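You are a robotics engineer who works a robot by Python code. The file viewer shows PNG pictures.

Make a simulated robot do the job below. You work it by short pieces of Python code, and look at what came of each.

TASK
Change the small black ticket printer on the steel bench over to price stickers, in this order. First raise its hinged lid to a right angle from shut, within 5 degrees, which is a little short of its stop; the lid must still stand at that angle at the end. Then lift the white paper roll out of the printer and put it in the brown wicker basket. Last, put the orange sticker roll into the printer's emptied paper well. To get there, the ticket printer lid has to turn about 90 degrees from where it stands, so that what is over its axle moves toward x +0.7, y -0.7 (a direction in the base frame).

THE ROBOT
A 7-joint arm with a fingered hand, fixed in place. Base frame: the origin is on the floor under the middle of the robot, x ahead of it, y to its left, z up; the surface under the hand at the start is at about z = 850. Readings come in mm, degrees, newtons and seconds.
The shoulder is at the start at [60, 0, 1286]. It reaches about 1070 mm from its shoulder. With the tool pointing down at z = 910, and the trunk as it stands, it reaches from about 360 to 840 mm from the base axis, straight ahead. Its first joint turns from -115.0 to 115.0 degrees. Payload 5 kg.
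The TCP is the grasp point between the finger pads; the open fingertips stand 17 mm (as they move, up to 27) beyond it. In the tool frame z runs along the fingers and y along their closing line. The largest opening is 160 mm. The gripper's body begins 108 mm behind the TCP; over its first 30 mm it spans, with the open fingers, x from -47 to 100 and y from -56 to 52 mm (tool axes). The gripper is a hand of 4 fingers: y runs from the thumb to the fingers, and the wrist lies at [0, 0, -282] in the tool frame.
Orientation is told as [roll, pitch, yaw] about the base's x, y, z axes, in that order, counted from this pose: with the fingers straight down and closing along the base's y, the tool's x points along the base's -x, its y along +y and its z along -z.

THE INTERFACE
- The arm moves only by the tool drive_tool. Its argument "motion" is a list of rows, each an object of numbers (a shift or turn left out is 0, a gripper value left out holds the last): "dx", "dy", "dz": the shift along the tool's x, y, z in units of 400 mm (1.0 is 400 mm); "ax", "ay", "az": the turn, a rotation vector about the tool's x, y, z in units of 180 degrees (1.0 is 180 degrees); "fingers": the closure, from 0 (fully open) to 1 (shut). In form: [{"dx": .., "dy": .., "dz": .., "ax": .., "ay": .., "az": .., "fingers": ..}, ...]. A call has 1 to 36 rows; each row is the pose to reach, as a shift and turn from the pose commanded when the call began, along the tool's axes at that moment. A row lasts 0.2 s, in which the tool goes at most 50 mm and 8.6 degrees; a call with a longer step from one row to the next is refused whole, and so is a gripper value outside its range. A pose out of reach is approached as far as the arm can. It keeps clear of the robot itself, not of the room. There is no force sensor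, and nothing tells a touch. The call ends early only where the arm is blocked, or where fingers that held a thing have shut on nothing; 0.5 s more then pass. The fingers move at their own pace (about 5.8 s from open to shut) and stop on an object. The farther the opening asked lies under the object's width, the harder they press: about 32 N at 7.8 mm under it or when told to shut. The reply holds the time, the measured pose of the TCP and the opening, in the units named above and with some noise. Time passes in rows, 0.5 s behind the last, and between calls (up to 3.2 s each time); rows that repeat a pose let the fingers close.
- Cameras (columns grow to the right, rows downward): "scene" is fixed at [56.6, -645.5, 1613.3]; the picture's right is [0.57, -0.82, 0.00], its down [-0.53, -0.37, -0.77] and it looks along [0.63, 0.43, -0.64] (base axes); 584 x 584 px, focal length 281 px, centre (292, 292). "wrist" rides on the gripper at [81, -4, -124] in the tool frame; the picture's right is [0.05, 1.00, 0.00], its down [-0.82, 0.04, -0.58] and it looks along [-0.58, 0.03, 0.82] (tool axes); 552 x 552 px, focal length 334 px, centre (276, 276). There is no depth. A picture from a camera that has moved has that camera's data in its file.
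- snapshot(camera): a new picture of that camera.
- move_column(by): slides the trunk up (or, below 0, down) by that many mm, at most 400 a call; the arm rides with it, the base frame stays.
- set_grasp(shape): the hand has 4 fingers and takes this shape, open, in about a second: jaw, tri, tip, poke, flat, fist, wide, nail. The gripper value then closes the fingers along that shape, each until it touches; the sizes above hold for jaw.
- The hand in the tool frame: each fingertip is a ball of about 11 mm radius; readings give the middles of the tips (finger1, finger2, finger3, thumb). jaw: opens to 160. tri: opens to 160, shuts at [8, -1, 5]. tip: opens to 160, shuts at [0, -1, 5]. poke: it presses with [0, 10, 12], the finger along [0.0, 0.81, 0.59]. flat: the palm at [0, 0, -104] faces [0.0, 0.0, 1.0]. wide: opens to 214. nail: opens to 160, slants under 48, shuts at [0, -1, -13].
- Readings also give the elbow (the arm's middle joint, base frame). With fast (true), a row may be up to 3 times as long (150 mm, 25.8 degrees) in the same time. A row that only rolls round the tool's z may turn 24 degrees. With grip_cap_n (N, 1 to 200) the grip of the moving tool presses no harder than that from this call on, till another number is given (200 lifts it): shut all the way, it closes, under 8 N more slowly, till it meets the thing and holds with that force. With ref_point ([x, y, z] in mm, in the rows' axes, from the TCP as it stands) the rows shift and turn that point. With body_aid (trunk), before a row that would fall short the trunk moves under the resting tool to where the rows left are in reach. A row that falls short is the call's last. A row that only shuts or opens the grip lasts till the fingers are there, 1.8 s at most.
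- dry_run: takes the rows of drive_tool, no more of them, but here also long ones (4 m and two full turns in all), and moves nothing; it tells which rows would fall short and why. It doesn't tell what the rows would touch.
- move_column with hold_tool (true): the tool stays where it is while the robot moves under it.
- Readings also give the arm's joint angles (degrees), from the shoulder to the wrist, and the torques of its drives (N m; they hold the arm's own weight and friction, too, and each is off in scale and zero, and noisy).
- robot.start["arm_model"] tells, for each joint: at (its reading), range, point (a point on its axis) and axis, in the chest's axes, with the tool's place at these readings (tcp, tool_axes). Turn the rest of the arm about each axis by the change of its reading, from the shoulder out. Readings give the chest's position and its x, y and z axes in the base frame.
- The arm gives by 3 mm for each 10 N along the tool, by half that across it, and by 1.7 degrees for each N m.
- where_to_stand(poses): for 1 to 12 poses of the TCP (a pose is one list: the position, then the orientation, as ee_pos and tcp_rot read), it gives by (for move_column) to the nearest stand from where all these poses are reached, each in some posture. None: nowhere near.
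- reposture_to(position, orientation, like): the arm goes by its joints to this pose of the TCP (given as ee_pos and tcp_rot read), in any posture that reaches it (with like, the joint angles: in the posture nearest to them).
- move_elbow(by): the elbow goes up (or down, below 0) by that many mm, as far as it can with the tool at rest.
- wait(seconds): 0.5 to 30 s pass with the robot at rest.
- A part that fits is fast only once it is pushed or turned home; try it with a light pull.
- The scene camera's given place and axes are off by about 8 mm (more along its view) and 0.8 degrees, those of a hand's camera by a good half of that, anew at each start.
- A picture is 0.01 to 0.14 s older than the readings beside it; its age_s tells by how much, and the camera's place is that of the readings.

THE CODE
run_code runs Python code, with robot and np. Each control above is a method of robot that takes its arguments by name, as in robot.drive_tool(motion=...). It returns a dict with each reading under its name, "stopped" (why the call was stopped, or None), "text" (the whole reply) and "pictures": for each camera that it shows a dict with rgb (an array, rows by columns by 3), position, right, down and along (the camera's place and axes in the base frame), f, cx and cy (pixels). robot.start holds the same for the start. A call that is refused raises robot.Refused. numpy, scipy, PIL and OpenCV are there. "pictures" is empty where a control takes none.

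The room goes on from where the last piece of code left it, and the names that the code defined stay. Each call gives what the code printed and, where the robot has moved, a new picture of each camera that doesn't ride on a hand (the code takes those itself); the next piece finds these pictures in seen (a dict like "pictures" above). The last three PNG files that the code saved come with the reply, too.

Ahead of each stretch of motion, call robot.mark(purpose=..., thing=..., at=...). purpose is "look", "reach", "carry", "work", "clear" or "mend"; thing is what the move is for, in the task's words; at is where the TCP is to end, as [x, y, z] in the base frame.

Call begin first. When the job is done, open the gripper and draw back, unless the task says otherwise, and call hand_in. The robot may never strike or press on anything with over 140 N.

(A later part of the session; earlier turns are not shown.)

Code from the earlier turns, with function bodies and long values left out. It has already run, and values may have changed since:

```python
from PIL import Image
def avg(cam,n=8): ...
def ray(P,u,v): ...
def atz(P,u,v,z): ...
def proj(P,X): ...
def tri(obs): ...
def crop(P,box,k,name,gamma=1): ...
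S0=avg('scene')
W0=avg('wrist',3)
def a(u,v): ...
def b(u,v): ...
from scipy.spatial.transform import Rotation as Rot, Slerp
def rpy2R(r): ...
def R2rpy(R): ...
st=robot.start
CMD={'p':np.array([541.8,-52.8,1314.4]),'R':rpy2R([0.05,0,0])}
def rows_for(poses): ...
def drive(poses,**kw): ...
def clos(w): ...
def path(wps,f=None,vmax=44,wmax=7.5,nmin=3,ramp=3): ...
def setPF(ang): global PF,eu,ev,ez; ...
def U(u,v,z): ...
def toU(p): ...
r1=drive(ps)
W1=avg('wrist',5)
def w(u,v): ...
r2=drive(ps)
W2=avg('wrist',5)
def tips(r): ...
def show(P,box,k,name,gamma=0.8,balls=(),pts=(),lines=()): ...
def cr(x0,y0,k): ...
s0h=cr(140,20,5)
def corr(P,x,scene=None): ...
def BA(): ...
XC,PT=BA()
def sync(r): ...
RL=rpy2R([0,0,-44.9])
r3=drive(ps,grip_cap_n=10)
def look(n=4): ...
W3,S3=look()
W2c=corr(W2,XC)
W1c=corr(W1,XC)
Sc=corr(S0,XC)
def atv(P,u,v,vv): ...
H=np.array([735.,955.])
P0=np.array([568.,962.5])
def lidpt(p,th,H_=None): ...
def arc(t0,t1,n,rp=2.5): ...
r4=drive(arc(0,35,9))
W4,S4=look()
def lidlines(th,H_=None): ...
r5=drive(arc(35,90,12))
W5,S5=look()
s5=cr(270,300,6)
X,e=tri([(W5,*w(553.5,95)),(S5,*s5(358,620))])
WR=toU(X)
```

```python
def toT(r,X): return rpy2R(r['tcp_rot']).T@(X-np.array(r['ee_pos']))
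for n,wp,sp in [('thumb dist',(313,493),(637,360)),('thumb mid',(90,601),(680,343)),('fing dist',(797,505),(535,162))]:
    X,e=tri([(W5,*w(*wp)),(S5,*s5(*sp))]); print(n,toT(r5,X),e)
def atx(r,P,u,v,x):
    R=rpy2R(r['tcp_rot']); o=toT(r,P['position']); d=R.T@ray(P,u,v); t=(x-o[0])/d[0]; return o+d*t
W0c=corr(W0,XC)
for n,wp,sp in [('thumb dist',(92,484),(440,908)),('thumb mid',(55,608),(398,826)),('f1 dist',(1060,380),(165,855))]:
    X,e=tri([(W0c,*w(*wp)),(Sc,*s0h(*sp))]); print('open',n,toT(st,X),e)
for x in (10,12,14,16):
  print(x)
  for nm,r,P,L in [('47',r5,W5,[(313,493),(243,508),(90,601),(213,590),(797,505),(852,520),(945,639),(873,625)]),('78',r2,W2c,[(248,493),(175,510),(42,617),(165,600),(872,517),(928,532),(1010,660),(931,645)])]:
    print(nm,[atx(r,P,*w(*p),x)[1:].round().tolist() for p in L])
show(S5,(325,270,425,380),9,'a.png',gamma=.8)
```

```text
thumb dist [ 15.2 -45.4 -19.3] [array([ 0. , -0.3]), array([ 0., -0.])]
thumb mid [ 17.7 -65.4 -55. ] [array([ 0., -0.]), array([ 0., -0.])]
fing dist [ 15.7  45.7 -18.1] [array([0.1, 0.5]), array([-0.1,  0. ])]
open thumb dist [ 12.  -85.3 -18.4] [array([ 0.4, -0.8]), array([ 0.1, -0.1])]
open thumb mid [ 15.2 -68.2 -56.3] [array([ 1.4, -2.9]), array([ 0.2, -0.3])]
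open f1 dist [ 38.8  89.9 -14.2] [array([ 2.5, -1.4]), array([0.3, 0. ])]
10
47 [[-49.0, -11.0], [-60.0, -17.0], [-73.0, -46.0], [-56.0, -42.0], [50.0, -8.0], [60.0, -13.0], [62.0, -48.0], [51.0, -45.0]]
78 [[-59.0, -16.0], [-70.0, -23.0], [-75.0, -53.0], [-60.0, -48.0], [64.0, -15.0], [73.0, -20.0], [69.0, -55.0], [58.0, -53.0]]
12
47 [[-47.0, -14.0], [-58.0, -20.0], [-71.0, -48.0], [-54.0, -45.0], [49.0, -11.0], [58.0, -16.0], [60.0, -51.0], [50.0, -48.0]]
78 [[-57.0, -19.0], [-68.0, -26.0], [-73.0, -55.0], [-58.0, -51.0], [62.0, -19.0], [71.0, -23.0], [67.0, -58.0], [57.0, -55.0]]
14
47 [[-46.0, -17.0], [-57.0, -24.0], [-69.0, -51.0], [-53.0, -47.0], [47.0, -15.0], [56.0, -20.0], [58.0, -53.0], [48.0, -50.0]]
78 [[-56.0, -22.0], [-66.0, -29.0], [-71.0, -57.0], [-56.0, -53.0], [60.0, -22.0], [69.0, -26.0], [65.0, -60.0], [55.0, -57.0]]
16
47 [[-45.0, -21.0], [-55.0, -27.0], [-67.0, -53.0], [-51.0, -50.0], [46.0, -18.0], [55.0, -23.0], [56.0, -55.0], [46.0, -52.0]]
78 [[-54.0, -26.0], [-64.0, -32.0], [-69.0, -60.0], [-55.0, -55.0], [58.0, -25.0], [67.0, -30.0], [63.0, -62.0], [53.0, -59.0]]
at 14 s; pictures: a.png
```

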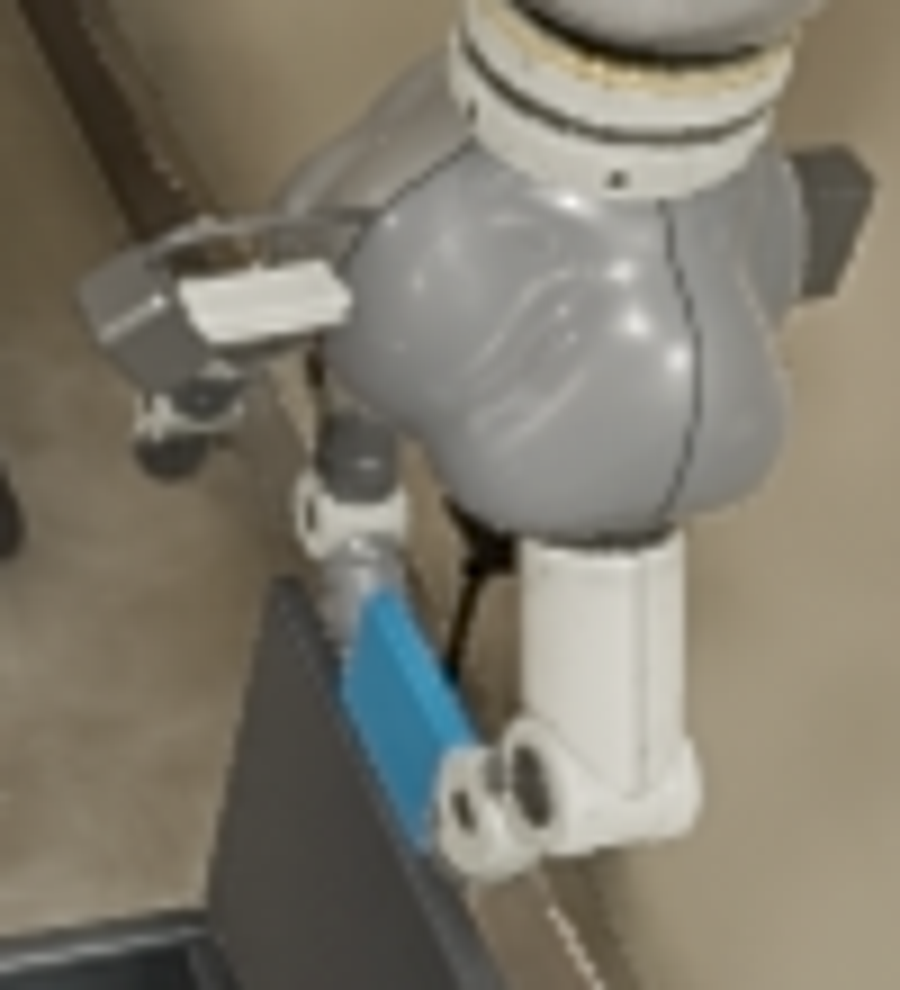

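```python
def stack(Ps,box,k,name,gamma=.7):
    ims=[Image.fromarray((255*(P['rgb']/255.)**gamma).astype(np.uint8)).crop(box) for P in Ps]
    ims=[i.resize((i.width*k,i.height*k),Image.BICUBIC) for i in ims]
    o=Image.new('RGB',(ims[0].width*2,ims[0].height*2))
    for j,i in enumerate(ims): o.paste(i,((j%2)*i.width,(j//2)*i.height))
    o.save(name)
stack([W0,W1,W2,W3],(0,200,230,400),3,'a.png'); stack([W0,W1,W3,W5],(322,160,552,400),3,'b.png')
print(r1['fingertips'],r2['fingertips'])
print(toT(r5,W5['position']),toT(r2,W2c['position']),toT(r1,W1c['position']),toT(st,W0c['position']),toT(r3,W3['position']))
```

```text
[[30.1, 124.6, -14.6], [-0.1, 51.9, 5.4], [-30.0, 124.1, -14.8], [-0.3, -55.7, 3.2]] [[30.1, 124.6, -14.6], [-0.5, 50.5, 6.7], [-30.0, 124.1, -14.8], [0.1, -52.4, 3.6]]
[  79.6   -5.  -127. ] [  78.2   -3.8 -128.2] [  77.8   -5.7 -128.8] [  77.3   -2.9 -128. ] [  78.5   -4.4 -128.2]
at 14 s; pictures: a.png, b.png
```

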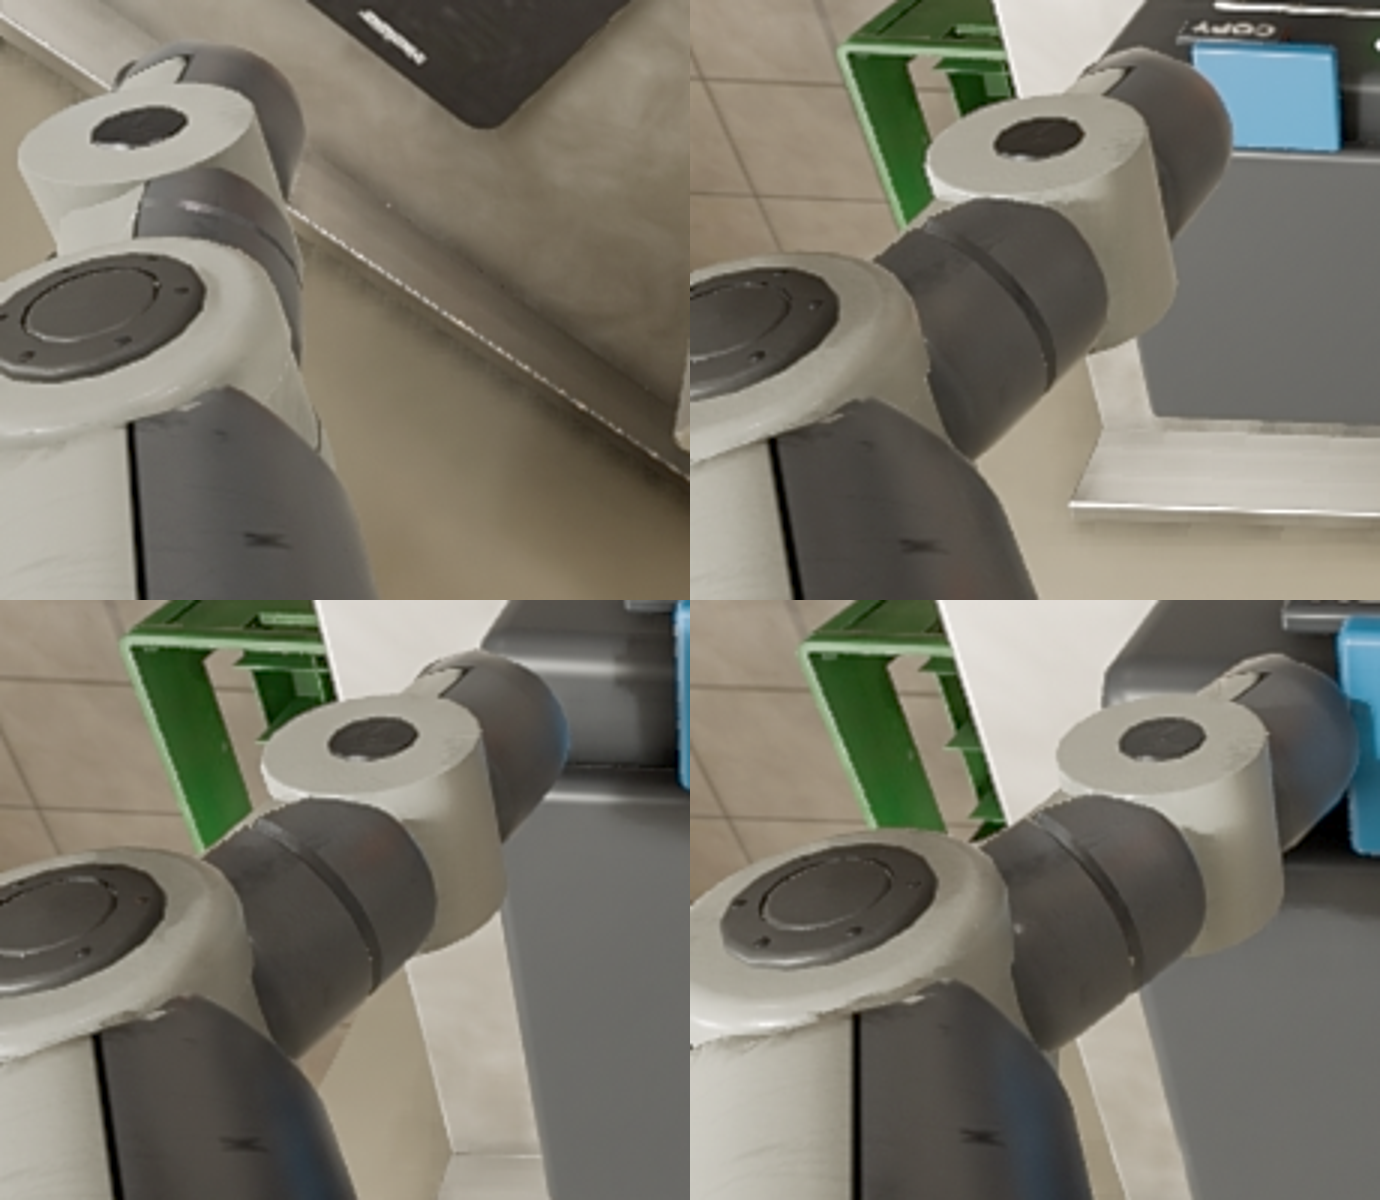

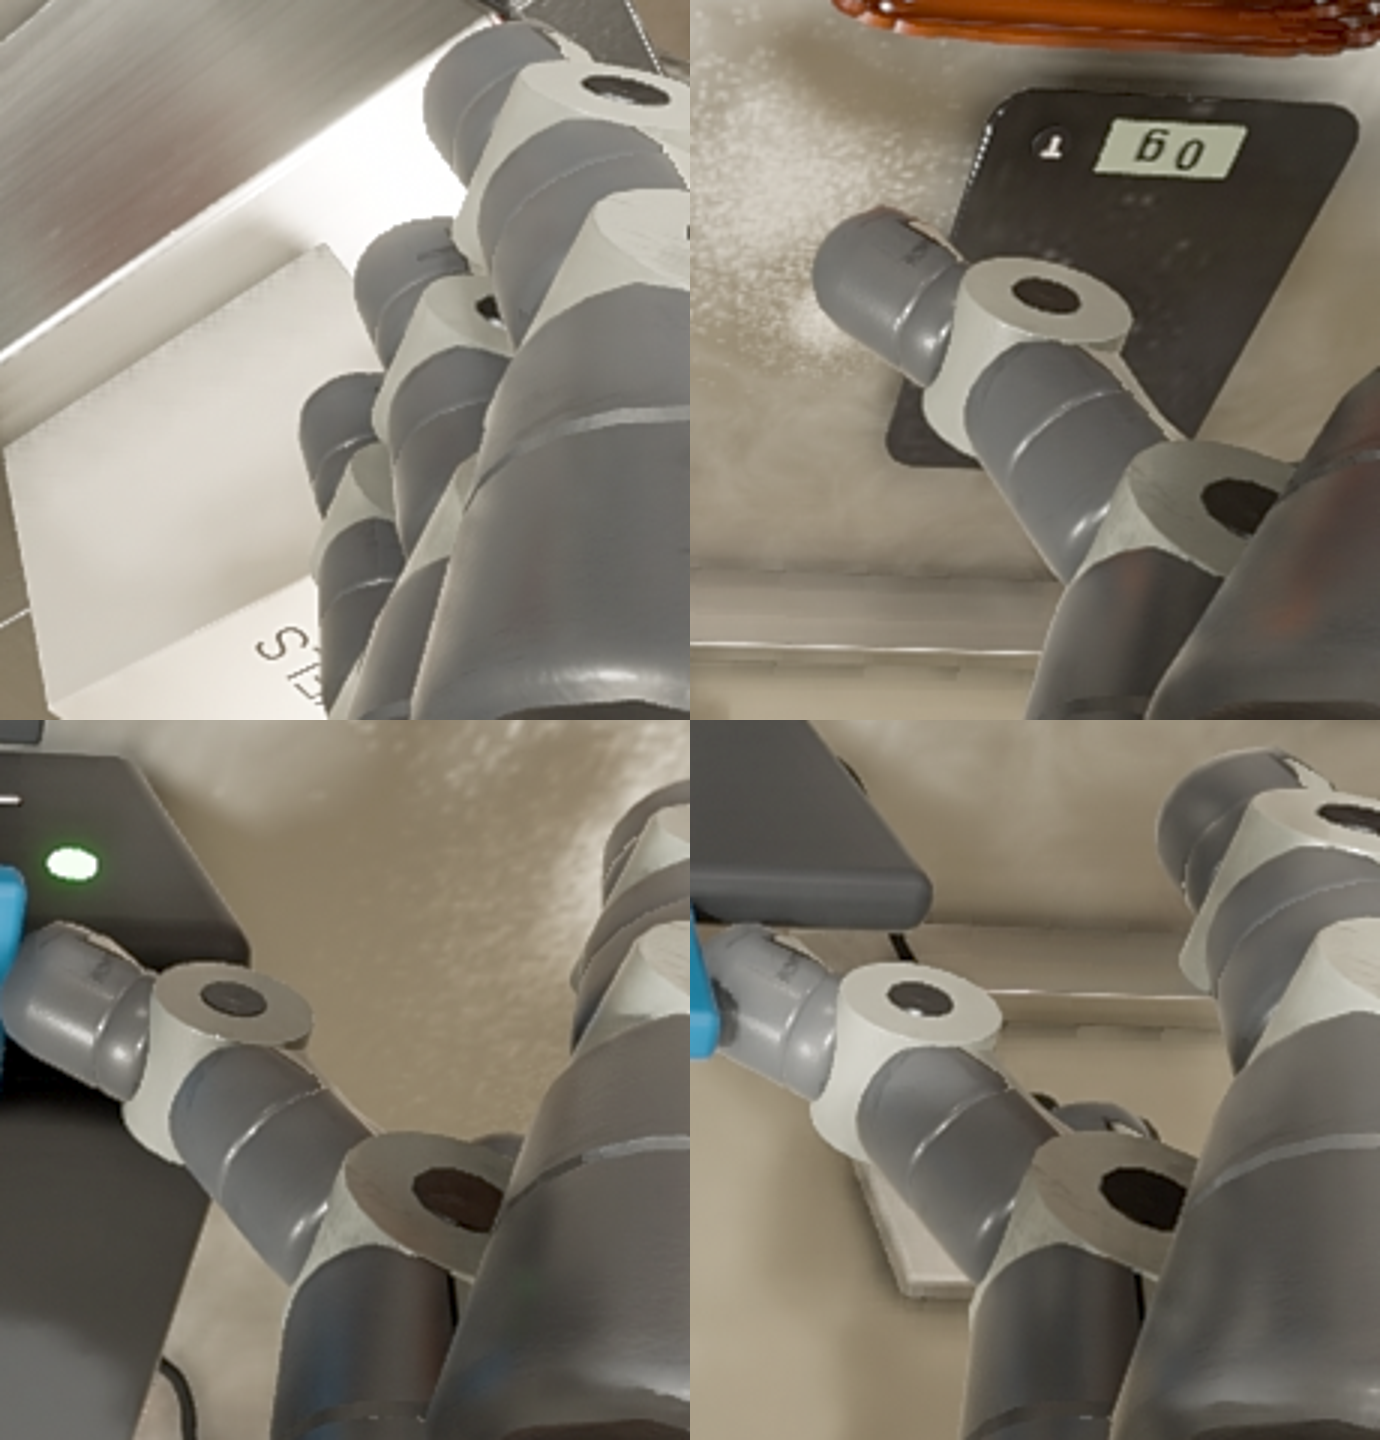

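```python
prs=[(r5,W5),(r2,W2c),(r1,W1c),(st,W0c),(r3,W3),(r4,W4)]
CT=dict(W5); CT['position']=np.mean([toT(r,P['position']) for r,P in prs],0)
for k in('right','down','along'): CT[k]=np.mean([rpy2R(r['tcp_rot']).T@P[k] for r,P in prs],0)
def ax_(u,v,x):
    d=ray(CT,u,v);o=CT['position'];return (o+d*(x-o[0])/d[0])[1:]
fa=lambda u,v:((u%690)/3,200+(v%600)/3); fb=lambda u,v:(322+(u%690)/3,160+(v%720)/3)
print(CT['position'])
for x in (11,12,13,14,15,16):
    print('x',x)
    print(' th dist',[ax_(*fa(*p),x) for p in [(139,127),(1039,138),(373,738),(1161,739)]],'r',np.linalg.norm(ax_(*fa(1057,755),x)-ax_(*fa(1267,735),x))/2, 'far end',ax_(*fa(1280,905),-x),ax_(*fa(1267,735),x))
    print(' th mid',[ax_(*fa(*p),x+3) for p in [(91,308),(735,322),(62,922),(827,898)]],'r',np.linalg.norm(ax_(*fa(827,905),x+3)-ax_(*fa(1005,890),x+2)))
    print(' f dist',[ax_(*fb(*p),x) for p in [(505,311),(1045,296),(233,998)]],'f1',ax_(*fb(625,91),x+30),ax_(*fb(1362,819),x+30),'r',np.linalg.norm(ax_(*fb(155,988),x)-ax_(*fb(312,1020),x))/2,'far end',ax_(*fb(811,1115),-x),ax_(*fb(839,990),x))
    print(' f mid',[ax_(*fb(*p),x) for p in [(1252,508),(460,1199)]],'f1',ax_(322+760/3,160+245/3,x+30),'r',np.linalg.norm(ax_(*fb(460,1199),x)-ax_(*fb(345,1170),x)))
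```

```text
[  78.6   -4.5 -128.2]
x 11
 th dist [array([-89. , -15.4]), array([-62.2, -16.2]), array([-59.2, -15.9]), array([-47. , -15.2])] r 12.853836497982787 far end [-32.4 -21.5] [-33.7 -13.1]
 th mid [array([-71.3, -54.2]), array([-74.2, -56.4]), array([-72.7, -56.3]), array([-67.9, -52.5])] r 15.43902170086031
 f dist [array([ 83.7, -18.6]), array([ 64.7, -16.2]), array([ 49.4, -12.8])] f1 [ 84.8 -18.7] [ 89.  -20.6] r 10.134584953931293 far end [ 39.  -10.8] [ 38.3 -11.5]
 f mid [array([ 69.5, -55.7]), array([ 61. , -51.8])] f1 [ 72.9 -55.2] r 11.182214293802458
x 12
 th dist [array([-87.7, -17.1]), array([-61.3, -17.8]), array([-58.4, -17.6]), array([-46.3, -16.9])] r 12.663671652652525 far end [-32.7 -20.3] [-33.3 -14.8]
 th mid [array([-70.3, -55.4]), array([-73.1, -57.5]), array([-71.7, -57.4]), array([-66.9, -53.7])] r 15.194378313939291
 f dist [array([ 82.4, -20.2]), array([ 63.7, -17.9]), array([ 48.6, -14.5])] f1 [ 82.4 -21.6] [ 86.5 -23.5] r 9.984649813512071 far end [39.5 -9.5] [ 37.6 -13.3]
 f mid [array([ 68.4, -56.8]), array([ 60., -53.])] f1 [ 70.8 -57.1] r 11.016780102075781
x 13
 th dist [array([-86.5, -18.8]), array([-60.5, -19.5]), array([-57.6, -19.2]), array([-45.7, -18.6])] r 12.473506807322265 far end [-33.  -19.2] [-32.9 -16.5]
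 th mid [array([-69.2, -56.5]), array([-72.1, -58.6]), array([-70.6, -58.6]), array([-66. , -54.9])] r 14.949765121328658
 f dist [array([ 81.1, -21.8]), array([ 62.6, -19.5]), array([ 47.8, -16.2])] f1 [ 80.  -24.5] [ 84.  -26.3] r 9.83471467309285 far end [40.  -8.2] [ 37. -15.]
 f mid [array([ 67.3, -57.8]), array([ 59. , -54.1])] f1 [ 68.8 -59. ] r 10.851345910349089
x 14
 th dist [array([-85.2, -20.4]), array([-59.6, -21.1]), array([-56.8, -20.9]), array([-45.1, -20.2])] r 12.283341961991999 far end [-33.3 -18. ] [-32.4 -18.2]
 th mid [array([-68.2, -57.7]), array([-71. , -59.7]), array([-69.5, -59.7]), array([-65., -56.])] r 14.705183629829119
 f dist [array([ 79.8, -23.4]), array([ 61.6, -21.2]), array([ 47. , -17.9])] f1 [ 77.7 -27.4] [ 81.5 -29.2] r 9.684779532673629 far end [40.4 -6.8] [ 36.4 -16.7]
 f mid [array([ 66.2, -58.9]), array([ 58.1, -55.2])] f1 [ 66.7 -61. ] r 10.685911718622389
x 15
 th dist [array([-84. , -22.1]), array([-58.8, -22.8]), array([-56. , -22.6]), array([-44.4, -21.9])] r 12.093177116661739 far end [-33.6 -16.8] [-32. -20.]
 th mid [array([-67.2, -58.8]), array([-69.9, -60.9]), array([-68.5, -60.8]), array([-64. , -57.2])] r 14.460635447981089
 f dist [array([ 78.5, -25. ]), array([ 60.6, -22.9]), array([ 46.2, -19.6])] f1 [ 75.3 -30.3] [ 79. -32.] r 9.534844392254406 far end [40.9 -5.5] [ 35.7 -18.4]
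 f mid [array([ 65.1, -60. ]), array([ 57.1, -56.3])] f1 [ 64.7 -62.9] r 10.520477526895712
x 16
 th dist [array([-82.7, -23.8]), array([-57.9, -24.4]), array([-55.2, -24.2]), array([-43.8, -23.6])] r 11.903012271331482 far end [-33.9 -15.6] [-31.6 -21.7]
 th mid [array([-66.1, -59.9]), array([-68.8, -62. ]), array([-67.4, -61.9]), array([-63. , -58.4])] r 14.21612229477972
 f dist [array([ 77.2, -26.7]), array([ 59.6, -24.5]), array([ 45.4, -21.3])] f1 [ 72.9 -33.2] [ 76.5 -34.9] r 9.384909251835186 far end [41.4 -4.2] [ 35.1 -20.2]
 f mid [array([ 64., -61.]), array([ 56.1, -57.5])] f1 [ 62.6 -64.9] r 10.355043335169018
at 14 s; pictures: none, as the robot has not moved
```

```python
from scipy.optimize import minimize, differential_evolution
def handmodel(op,cyl=True,spare=(124.4,-14.7)):
    I=lambda xs,ys:np.array([np.interp(op,xs,[y[i] for y in ys]) for i in (0,1)])
    ft=np.array([op/2+10.5,6]); fd=I([47,85],[(49.4,-12.8),(64.7,-16.2)]); fm=I([47,85],[(61,-52),(69.5,-55.7)]); fb_=np.array([42,-103.5])
    tt=np.array([-op/2-13,3.6]); td=I([47,78],[(-45,-20.2),(-56.8,-20.9)]); tm=I([47,78],[(-65,-56),(-69.5,-59.7)]); tb=np.array([-35,-105.])
    S_=[];N=[]
    def cap(n,a_,b_,r,x=0,k=10):
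        for t in np.linspace(0,1,k): q=np.asarray(a_)*(1-t)+np.asarray(b_)*t; S_.append([x,q[0],q[1],r]);N.append(n)
    def cy(n,c,r,hw,x=0):
        for s in(-1,1):
            for t in np.linspace(0,2*np.pi,16,endpoint=False): S_.append([x+s*hw,c[0]+r*np.cos(t),c[1]+r*np.sin(t),0]);N.append(n)
    cap('f',ft,fd,10,k=5);cap('f',fd,fm,10);cap('f',fm,fb_,11);cap('t',tt,td,12.3,k=5);cap('t',td,tm,12.3);cap('tm',tm,tb,14.5)
    if cyl: cy('fd',fd,10.1,11);cy('fm',fm,11.2,11);cy('td',td,12.3,14);cy('tm',tm,14.5,16.5)
    for x in(-30,30): cap('spare',fb_,spare,10.3,x,30)
    for y in(-10,10):
        for z in(-140,-160): S_.append([-64,y,z,0]);N.append('box')
    for p in [(-15,-33,-128,23),(-25,0,-140,25),(-25,27,-130,25)]: S_.append(list(p));N.append('palm')
    return np.array(S_),np.array(N),np.r_[0,ft],np.r_[0,tt]
RIM=951
BOX={'front':([599,-133,850],[609,-19,RIM]),'back':([728,-133,850],[738,-19,RIM]),'L':([599,-143,850],[738,-133,RIM]),'R':([599,-19,850],[738,-9,RIM]),'nose':([563,-143,850],[599,-9,RIM]),'lid':([733,-143,RIM],[745,-9,1103])}
def clear(p,R,M):
    S_,N,_,_=M; X=toU(p+S_[:,:3]@R.T); out={}
    for n,(lo,hi) in BOX.items():
        q=np.maximum(np.array(lo)-X,X-np.array(hi)); d=np.linalg.norm(np.maximum(q,0),axis=1)+np.minimum(q.max(1),0)-S_[:,3]
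        out[n]=d
    return out
def rep(p,R,M):
    c=clear(p,R,M); N=M[1]
    return {f'{n}/{k}':round(float(d[N==k].min()),1) for n,d in c.items() for k in np.unique(N) if d[N==k].min()<6}
def pose(x,M,depth):
    phi,tx,ty,ox,oy=x
    Ry=rpy2R([0,0,-44.5+phi]); R=Ry@Rot.from_euler('xy',[tx,ty],degrees=True).as_matrix()
    f=R@M[2];t=R@M[3]; mid=(f+t)/2+R[:,1]*1.25
    p=U(*WR)-mid+Ry[:,0]*ox+Ry[:,1]*oy; p[2]=WR[2]-depth-max(f[2],t[2])
    return p,R
for cyl in (True,False):
  for op,depth in [(54,3),(54,6),(57,4)]:
    M=handmodel(op,cyl)
    def cost(x):
        c=clear(*pose(x,M,depth),M); return -min(d.min()-(2 if n=='lid' else 0) for n,d in c.items())
    o=differential_evolution(cost,[(0,90),(-20,20),(-30,30),(-5,5),(-1.5,1.5)],seed=1,maxiter=80,popsize=12,tol=1e-3)
    p,R=pose(o.x,M,depth); print(cyl,op,depth,o.x,round(-o.fun,1),toU(p),rep(p,R,M))
```

```text
True 54 3 [33.9 -2.   1.5  2.4  1.5] -0.8 [666.4 -75.9 922.4] {'L/t': -0.4, 'L/td': -0.8, 'R/f': 1.1, 'R/fd': -0.8, 'nose/spare': -0.8, 'lid/box': 1.3, 'lid/tm': 5.6}
True 54 6 [33.1 -1.8  1.7  2.   1.5] -1.5 [666.7 -75.6 919.6] {'L/t': -1.5, 'L/td': -0.7, 'R/f': -0.6, 'R/fd': -1.5, 'R/spare': 5.8, 'nose/spare': -1.5, 'lid/box': 0.5}
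True 57 4 [34.2 -1.8  2.2  2.8  1.5] -1.6 [666.1 -76.1 921.5] {'L/t': -1.0, 'L/td': -1.6, 'R/f': 0.1, 'R/fd': -1.6, 'nose/spare': -1.6, 'lid/box': 0.4, 'lid/tm': 4.9}
False 54 3 [33.3 -1.8  0.7  1.   1.5] 0.1 [667.6 -75.1 922.6] {'L/t': 0.1, 'R/f': 0.1, 'nose/spare': 0.1, 'lid/box': 2.1}
False 54 6 [32.9 -1.8  1.   0.7  1.4] -1.1 [667.9 -75.  919.6] {'L/t': -1.1, 'R/f': -1.1, 'R/spare': 5.1, 'nose/spare': -1.1, 'lid/box': 0.9}
False 57 4 [33.7 -1.7  1.2  1.3  1.4] -0.7 [667.3 -75.3 921.6] {'L/t': -0.7, 'R/f': -0.7, 'nose/spare': -0.7, 'lid/box': 1.3}
at 14 s; pictures: none, as the robot has not moved
```

```python
M=handmodel(55,True); xg=np.array([33.7,-1.8,1.0,2.0,1.2]); PG,RG=pose(xg,M,4.5); print(toU(PG),R2rpy(RG),rep(PG,RG,M))
PRE=PG+U(-4,0,56)
def slerp(A,B,t): return A@Rot.from_rotvec(t*Rot.from_matrix(A.T@B).as_rotvec()).as_matrix()
ps=path([(U(705,-75,1135),slerp(RL,RG,0.03)),(U(660,-75.5,1095),slerp(RL,RG,0.35)),(U(655,-76,1030),slerp(RL,RG,0.8)),(PRE,RG)],f=clos(62),vmax=36)
ps=[(p,R,clos(62) if i<6 else clos(55.5)) for i,(p,R,f) in enumerate(ps)]
for p,R,f in ps: print(toU(p),R2rpy(R),rep(p,R,handmodel(62)))
d=robot.dry_run(motion=rows_for(ps+[(PG,RG,None)]))['text']; print(d)
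if d.startswith('every row'):
    robot.mark(purpose='clear',thing='ticket printer lid',at=CMD['p'].tolist())
    r=drive([(CMD['p'],CMD['R'],clos(62))])
    if r['opening']>57:
        robot.mark(purpose='reach',thing='white paper roll',at=PG.tolist())
        r6=drive(ps)
        W6r=avg('wrist',10); W6=corr(W6r,XC); S6=corr(avg('scene',6),XC)
        def boxlines(): return [[U(lo[0],lo[1],hi[2]),U(lo[0],hi[1],hi[2]),U(hi[0],hi[1],hi[2]),U(hi[0],lo[1],hi[2]),U(lo[0],lo[1],hi[2])] for lo,hi in BOX.values()]
        def circ(c,r): return [U(c[0]+r*np.cos(t),c[1]+r*np.sin(t),c[2]) for t in np.linspace(0,2*np.pi,40)]
        show(W6,(0,0,552,552),2,'a.png',gamma=.65,lines=boxlines()[:5]+[circ(WR,26)]); show(S6,(260,290,430,460),6,'c.png',gamma=.65,lines=lidlines(90))
```

```text
[666.9 -75.9 921.1] [  1.8   1.  -10.8] {'L/t': -1.3, 'L/td': -1.2, 'R/f': 0.3, 'R/fd': -1.1, 'nose/spare': -1.7, 'lid/box': 2.3, 'lid/tm': 5.9}
[ 739.9  -74.5 1128. ] [  0.    0.  -44.9] {}
[ 724.2  -74.8 1133.3] [  0.    0.  -44.6] {}
[ 694.3  -75.1 1132.4] [  0.1   0.1 -42.8] {}
[ 668.7  -75.4 1111.8] [  0.3   0.3 -37.2] {}
[ 658.5  -75.6 1085. ] [  0.7   0.6 -30.4] {}
[ 655.9  -75.9 1058. ] [  1.1   0.8 -23.5] {}
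[ 655.1  -76.  1026.1] [  1.4   0.9 -17. ] {}
[658.8 -76.  996. ] [  1.7   1.  -12.8] {}
[662.2 -75.9 979.8] [  1.8   1.  -11.1] {}
[662.9 -75.9 977.1] [  1.8   1.  -10.8] {}
every row is in reach
fingertips at the last pose, as now bent (base frame): [[412.0, -423.0, 922.0], [429.0, -490.0, 918.0], [471.0, -434.0, 921.0], [416.0, -557.0, 918.0]]
t: 15.1
ee_pos: [478.9, -574.7, 1128.9]
tcp_rot: [0.0, -0.1, -45.1]
opening: 61.5
shape: tip
fingertips: [[29.7, 122.8, -13.8], [0.4, 40.7, 5.7], [-29.5, 122.9, -14.1], [0.4, -43.3, 3.7]]
joint angles: [43.4, 52.4, -21.7, 58.0, -7.0, 86.0, -132.5]
joint torques: [-0.91, -32.22, -4.33, -9.51, 0.19, 0.0, -0.01]
elbow: [289.2, -236.9, 1493.3]
joints allow a turn about the tool's z of: [360.0, -50.0]
trunk travel left (down, up): [-895.0, 95.0]
chest position: [-0.3, -0.7, 1286.9]
chest axes: [[1.0, 0.0, -0.0001], [0.0, 1.0, 0.0002], [0.0001, -0.0002, 1.0]]
stopped: None cmd [ 477.4 -573.6 1126.7] [  0.    0.  -44.9]
t: 17.6
ee_pos: [420.0, -518.6, 978.9]
tcp_rot: [1.7, 0.9, -11.1]
opening: 54.5
shape: tip
fingertips: [[29.8, 122.4, -12.8], [-0.8, 37.8, 7.4], [-30.2, 125.1, -15.4], [-0.2, -40.2, 4.5]]
joint angles: [47.9, 51.5, -11.6, 82.0, -2.9, 57.9, -158.0]
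joint torques: [-1.64, -29.6, -2.32, -8.19, 0.25, 0.02, -0.04]
elbow: [273.5, -247.9, 1497.3]
joints allow a turn about the tool's z of: [360.0, -40.0]
trunk travel left (down, up): [-895.0, 95.0]
chest position: [-0.2, -0.7, 1286.6]
chest axes: [[1.0, 0.0, -0.0001], [0.0, 1.0, 0.0002], [0.0001, -0.0002, 1.0]]
stopped: None cmd [ 419.6 -518.8  977.1] [  1.8   1.  -10.8]
at 18 s; pictures: scene, a.png, c.png
```

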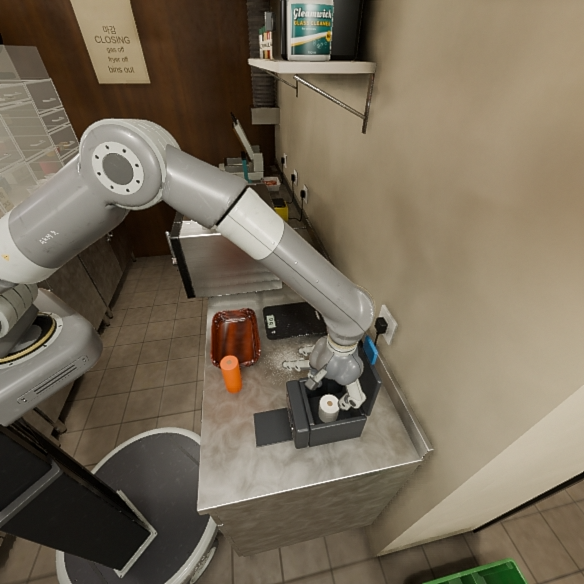

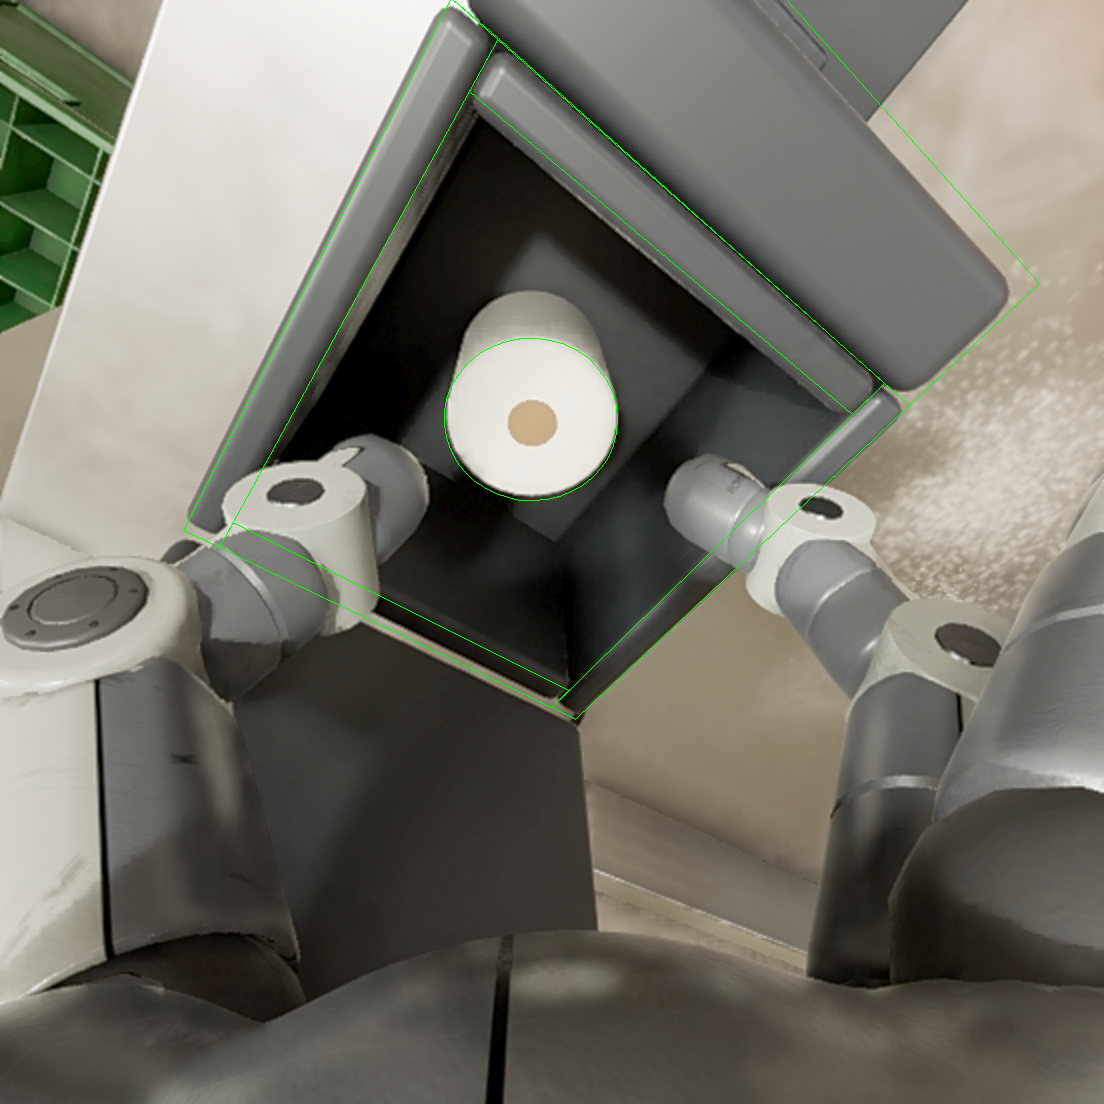

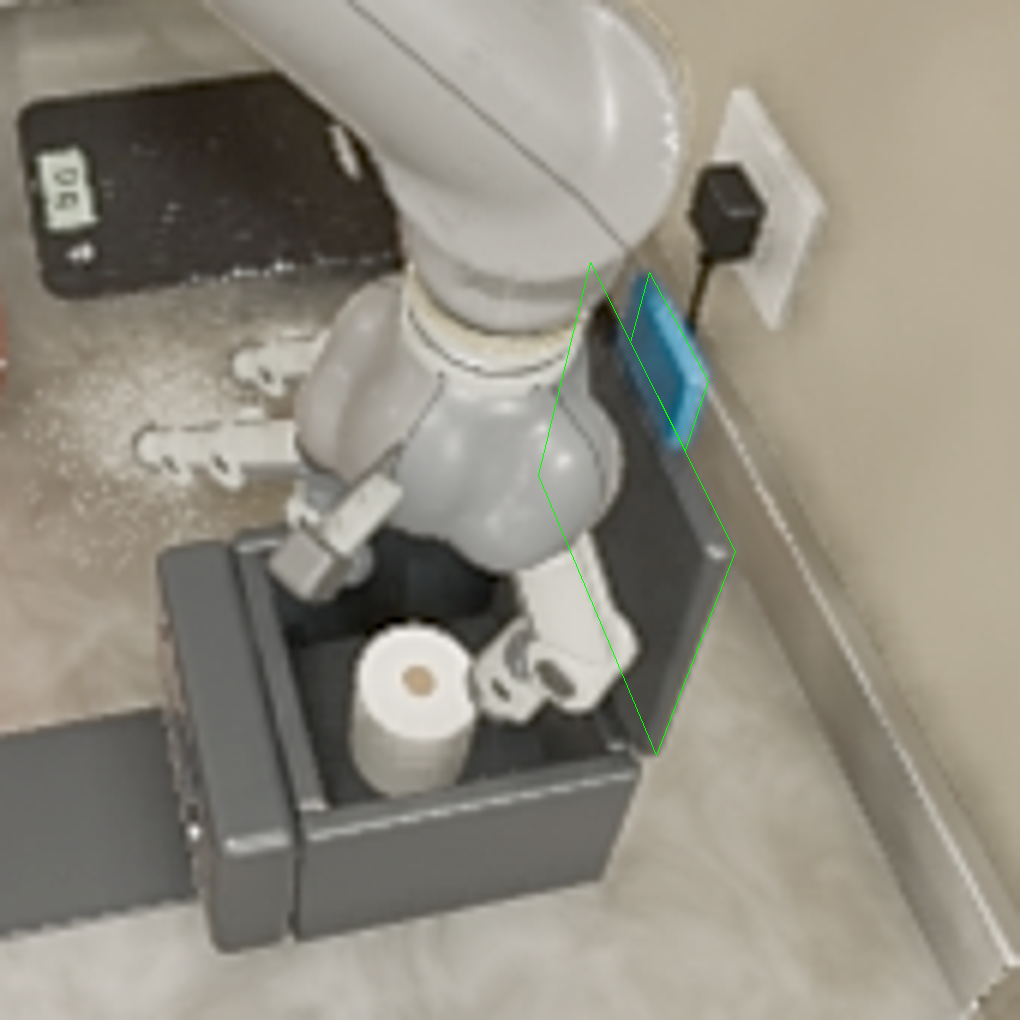

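```python
print([robot.snapshot(camera='wrist')['pictures']['wrist']['position'] for i in range(4)])
X,e=tri([(W5,*w(553.5,95)),(W6,*w(532.5,423))]); print(toU(X),e)
X,e=tri([(W5,*w(553.5,95)),(W6,*w(532.5,423)),(S5,*s5(358,620))]); print(toU(X),e)
for z in (917,919,921,923): print(z,np.linalg.norm(atz(W5,*w(491,92),z)-atz(W5,*w(617,96),z)),np.linalg.norm(atz(W6,*w(446,414),z)-atz(W6,*w(617,420),z)))
prs=[(r5,W5),(r2,W2c),(r1,W1c),(st,W0c),(r3,W3),(r4,W4),(r6,W6)]
CT['position']=np.mean([toT(r,P['position']) for r,P in prs],0)
for k in('right','down','along'): CT[k]=np.mean([rpy2R(r['tcp_rot']).T@P[k] for r,P in prs],0)
def truepose(P):
    R=Rot.from_matrix(np.c_[P['right'],P['down'],P['along']]@np.c_[CT['right'],CT['down'],CT['along']].T).as_matrix(); return P['position']-R@CT['position'],R
p,R=truepose(W6); print(toU(p),R2rpy(R),toU(r6['ee_pos']),toU(CMD['p']))
print('rim pts',toU(tri([(W4,*w(392,359)),(W6,*w(472,103))])[0]),toU(tri([(W4,*w(701,369)),(W6,*w(842,413))])[0]),'floor',tri([(W5,*w(652,231)),(W6,*w(557,541))]),toU(tri([(W5,*w(652,231)),(W6,*w(557,541))])[0]))
for z in (855,860): print(z,toU(atz(W6,*w(533,291),z))-WR)
```

```text
[array([ 340.2, -509.6, 1103.1]), array([ 340.2, -509.6, 1103.1]), array([ 340.2, -509.6, 1103.1]), array([ 340.2, -509.6, 1103.1])]
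[669.  -75.6 918.8] [array([ 0.2, -0.2]), array([-0.4,  0. ])]
[668.9 -75.6 920. ] [array([ 0.2, -0.3]), array([-0.3,  0.7]), array([-0.1,  0.1])]
917 52.794927182466616 51.90484898057982
919 52.483597765354844 51.36012886473872
921 52.17226834824315 50.81540874889753
923 51.86093893113134 50.27068863305642
[662.7 -75.2 978.4] [  1.7   1.  -11.1] [663.1 -75.5 978.9] [662.9 -75.9 977.1]
rim pts [ 610.  -132.3  949.1] [610.6 -17.7 945.5] floor (array([ 505.8, -524.5,  861. ]), [array([ 0.2, -0.1]), array([-0.2,  0. ])]) [728.4 -19.6 861. ]
855 [-19.8 -12.5 -65.8]
860 [-20.7 -13.2 -60.8]
at 18 s; pictures: none, as the robot has not moved
```

```python
WR=np.array([669,-75.6,919.5]); PG,RG=pose(xg,M,5); OFF=U(0,0.5,1.5); print(toU(PG))
g=PG-OFF
ps=[(g+U(du,0,dz),RG,None) for du,dz in [(-3,52),(-1,41),(0,28),(0,17),(0,9),(0,3),(0,0)]]
r7=drive(ps)
err=toU(r7['ee_pos'])-toU(PG); print('err',err)
W7,S7=look()
if r7['stopped'] is None and abs(err[2])<3:
    r8=drive([(g,RG,clos(45))],grip_cap_n=20)
    W7,S7=look(); print(toU(tips(r8)))
print(toU(truepose(W7)[0]))
show(W7,(0,0,552,552),2,'a.png',gamma=.65,lines=boxlines()[:5]+[circ(WR,26)]); show(S7,(260,290,430,460),6,'c.png',gamma=.65,lines=lidlines(90))
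```

```text
[666.8 -75.8 919.3]
t: 19.5
ee_pos: [425.7, -522.3, 924.9]
tcp_rot: [1.3, 0.9, -10.8]
opening: 52.4
shape: tip
fingertips: [[30.9, 126.2, -15.5], [0.4, 35.4, 5.6], [-30.2, 125.1, -15.4], [0.0, -37.9, 3.8]]
joint angles: [48.4, 57.7, -10.7, 79.3, -1.0, 53.5, -157.0]
joint torques: [-0.04, -24.23, -3.3, -5.05, 0.13, -0.2, 0.18]
elbow: [285.8, -267.4, 1460.4]
joints allow a turn about the tool's z of: [360.0, -40.0]
trunk travel left (down, up): [-895.0, 95.0]
chest position: [-0.7, 0.1, 1287.3]
chest axes: [[1.0, 0.0002, 0.0003], [-0.0002, 1.0, -0.0006], [-0.0003, 0.0006, 1.0]]
stopped: None cmd [ 422.1 -521.8  917.8] [  1.8   1.  -10.8]
err [2.9 1.6 5.6]
[669.6 -74.4 924.6]
at 19 s; pictures: scene, a.png, c.png
```

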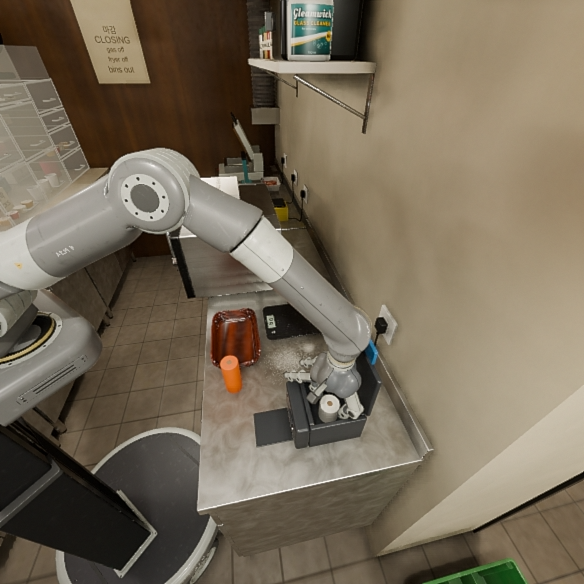

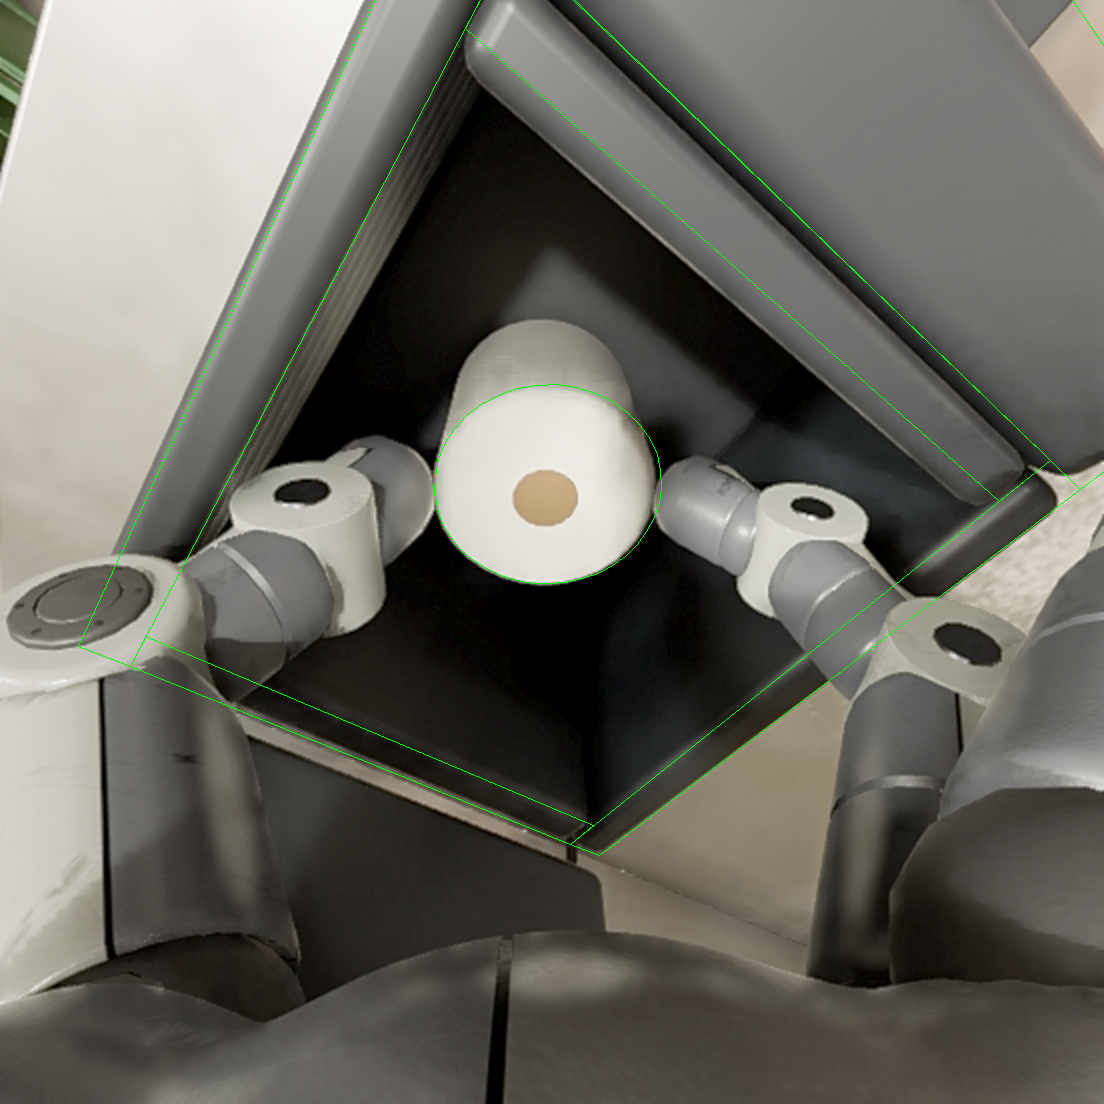

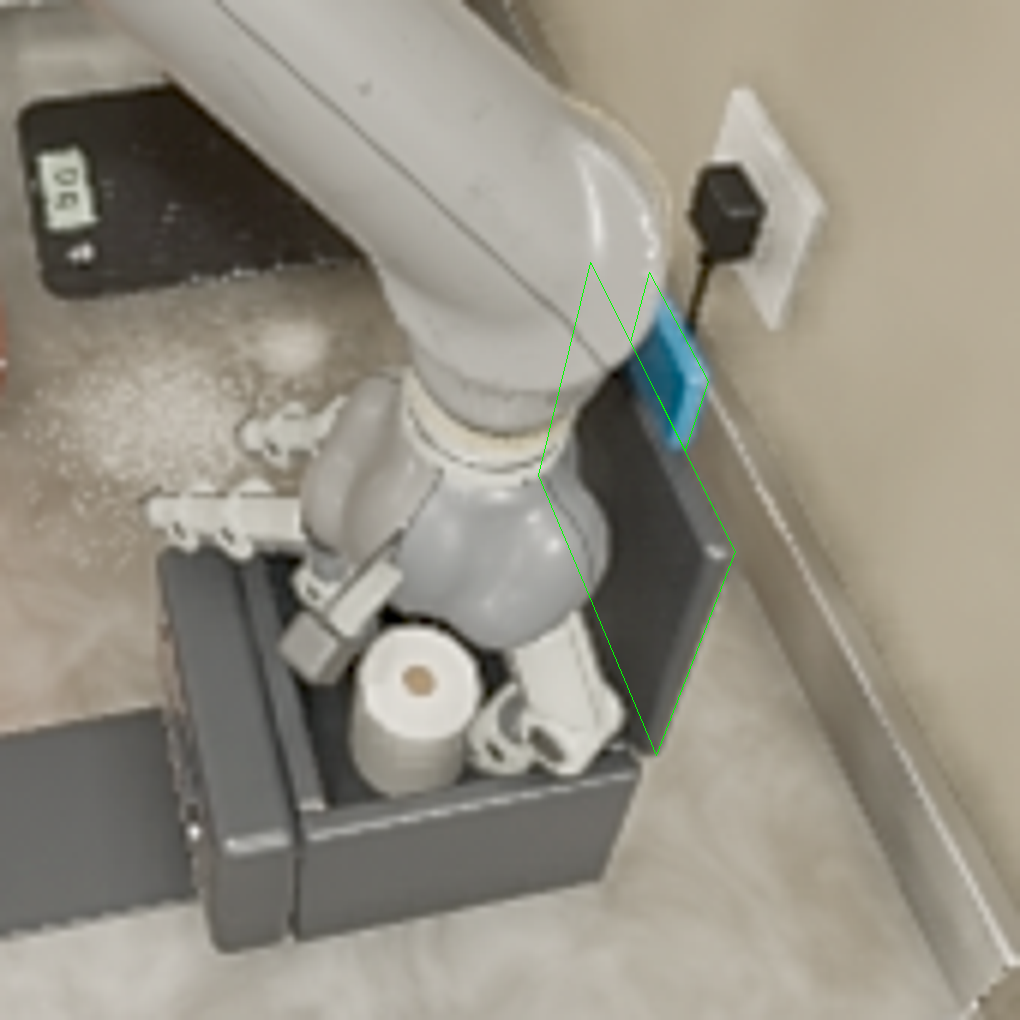

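```python
r8=drive([(g,RG,clos(44))],grip_cap_n=20)
W8,S8=look(); print(toU(tips(r8))); print(toU(truepose(W8)[0]))
show(W8,(130,120,420,340),4,'a.png',gamma=.65,lines=[circ(WR,26)])
```

```text
t: 20.4
ee_pos: [423.7, -519.9, 921.5]
tcp_rot: [2.4, 1.3, -11.4]
opening: 45.6
shape: tip
fingertips: [[29.6, 123.0, -13.2], [0.4, 31.5, 4.8], [-30.0, 111.7, -4.7], [-0.4, -34.4, 3.5]]
joint angles: [48.7, 58.1, -10.5, 78.7, -1.0, 54.7, -157.2]
joint torques: [1.48, -28.6, -4.82, -6.96, -0.71, -1.17, -0.21]
elbow: [285.3, -267.8, 1458.3]
joints allow a turn about the tool's z of: [360.0, -40.0]
trunk travel left (down, up): [-895.0, 95.0]
chest position: [-0.4, -0.0, 1287.2]
chest axes: [[1.0, 0.0001, 0.0], [-0.0001, 1.0, -0.0004], [0.0, 0.0004, 1.0]]
stopped: None cmd [ 422.1 -521.8  917.8] [  1.8   1.  -10.8]
[[ 575.4   12.7  940.5]
 [ 648.9  -47.6  918. ]
 [ 631.1   36.   930.2]
 [ 685.5 -102.4  916.6]]
[667.1 -73.6 921.9]
at 20 s; pictures: scene, a.png
```

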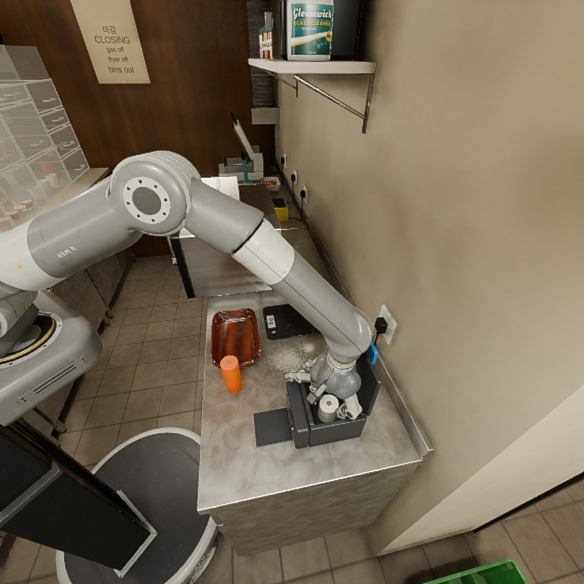

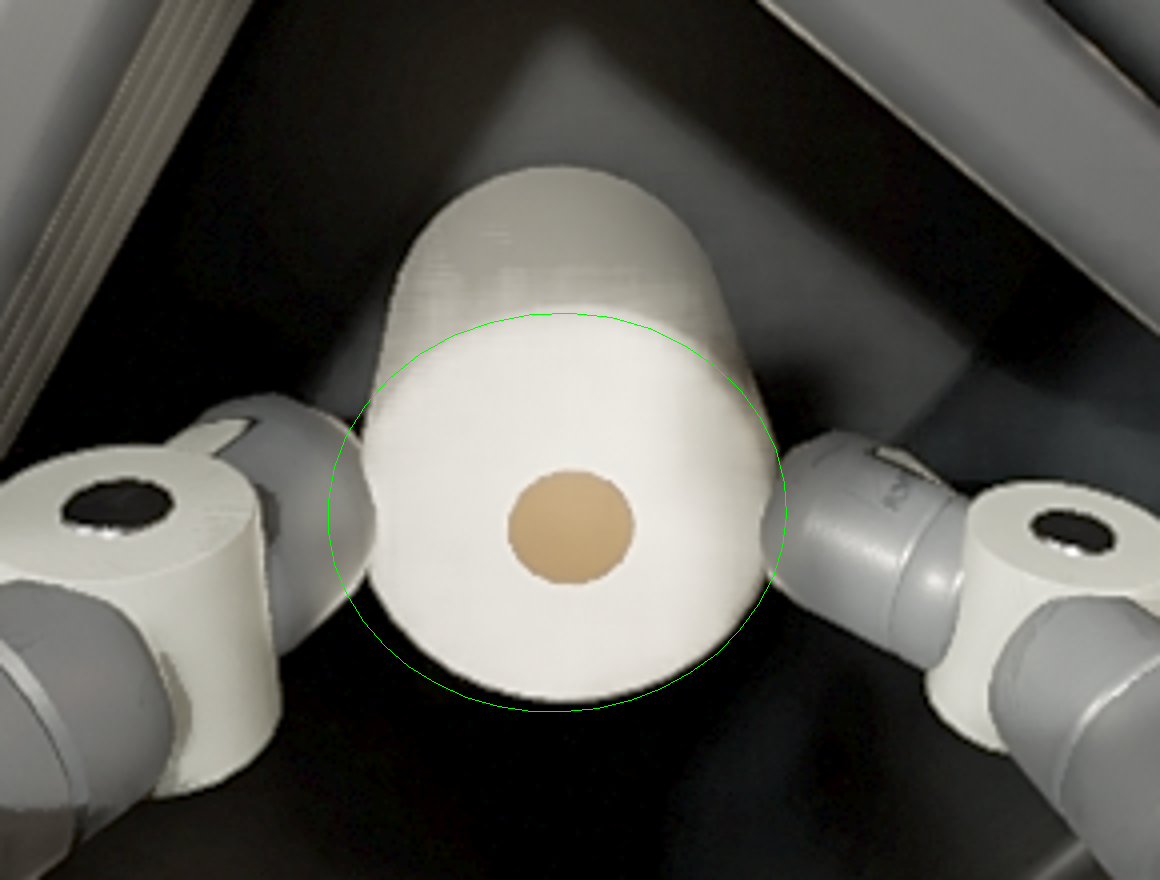

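```python
PB=U(436,232,915)
robot.mark(purpose='carry',thing='white paper roll',at=PB.tolist())
ps=[(g+U(du,dv,dz),RG,None) for du,dv,dz in [(0,1,4),(0,1.5,11),(0,1.5,22),(-1,1.5,38),(-3,1.5,60),(-6,1.5,84),(-9,2,104),(-11,3,116),(-12,4,120)]]
r9=drive(ps)
W9,S9=look(); print(toU(tips(r9))); print(toU(truepose(W9)[0]))
show(W9,(130,120,420,340),4,'a.png',gamma=.65); show(S9,(260,290,430,460),6,'c.png',gamma=.65,lines=lidlines(90))
```

```text
t: 22.7
ee_pos: [417.2, -509.2, 1038.0]
tcp_rot: [1.8, 0.9, -10.9]
opening: 44.3
shape: tip
fingertips: [[30.2, 94.7, 4.3], [-0.1, 32.4, 6.4], [-29.9, 95.5, 3.5], [0.3, -34.9, 3.6]]
joint angles: [46.7, 45.2, -12.8, 84.0, -5.3, 63.3, -159.2]
joint torques: [-0.8, -28.49, -3.1, -9.16, 0.03, 0.14, -0.05]
elbow: [260.8, -222.8, 1531.5]
joints allow a turn about the tool's z of: [360.0, -40.0]
trunk travel left (down, up): [-895.0, 95.0]
chest position: [-0.3, -0.8, 1287.0]
chest axes: [[1.0, 0.0, -0.0001], [0.0, 1.0, 0.0002], [0.0001, -0.0002, 1.0]]
stopped: None cmd [ 416.4 -510.5 1037.8] [  1.8   1.  -10.8]
[[ 576.8   -8.5 1037.2]
 [ 636.5  -43.6 1032.6]
 [ 626.5   25.4 1037. ]
 [ 673.4  -99.9 1033.3]]
[ 656.3  -70.8 1038.2]
at 23 s; pictures: scene, a.png, c.png
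```

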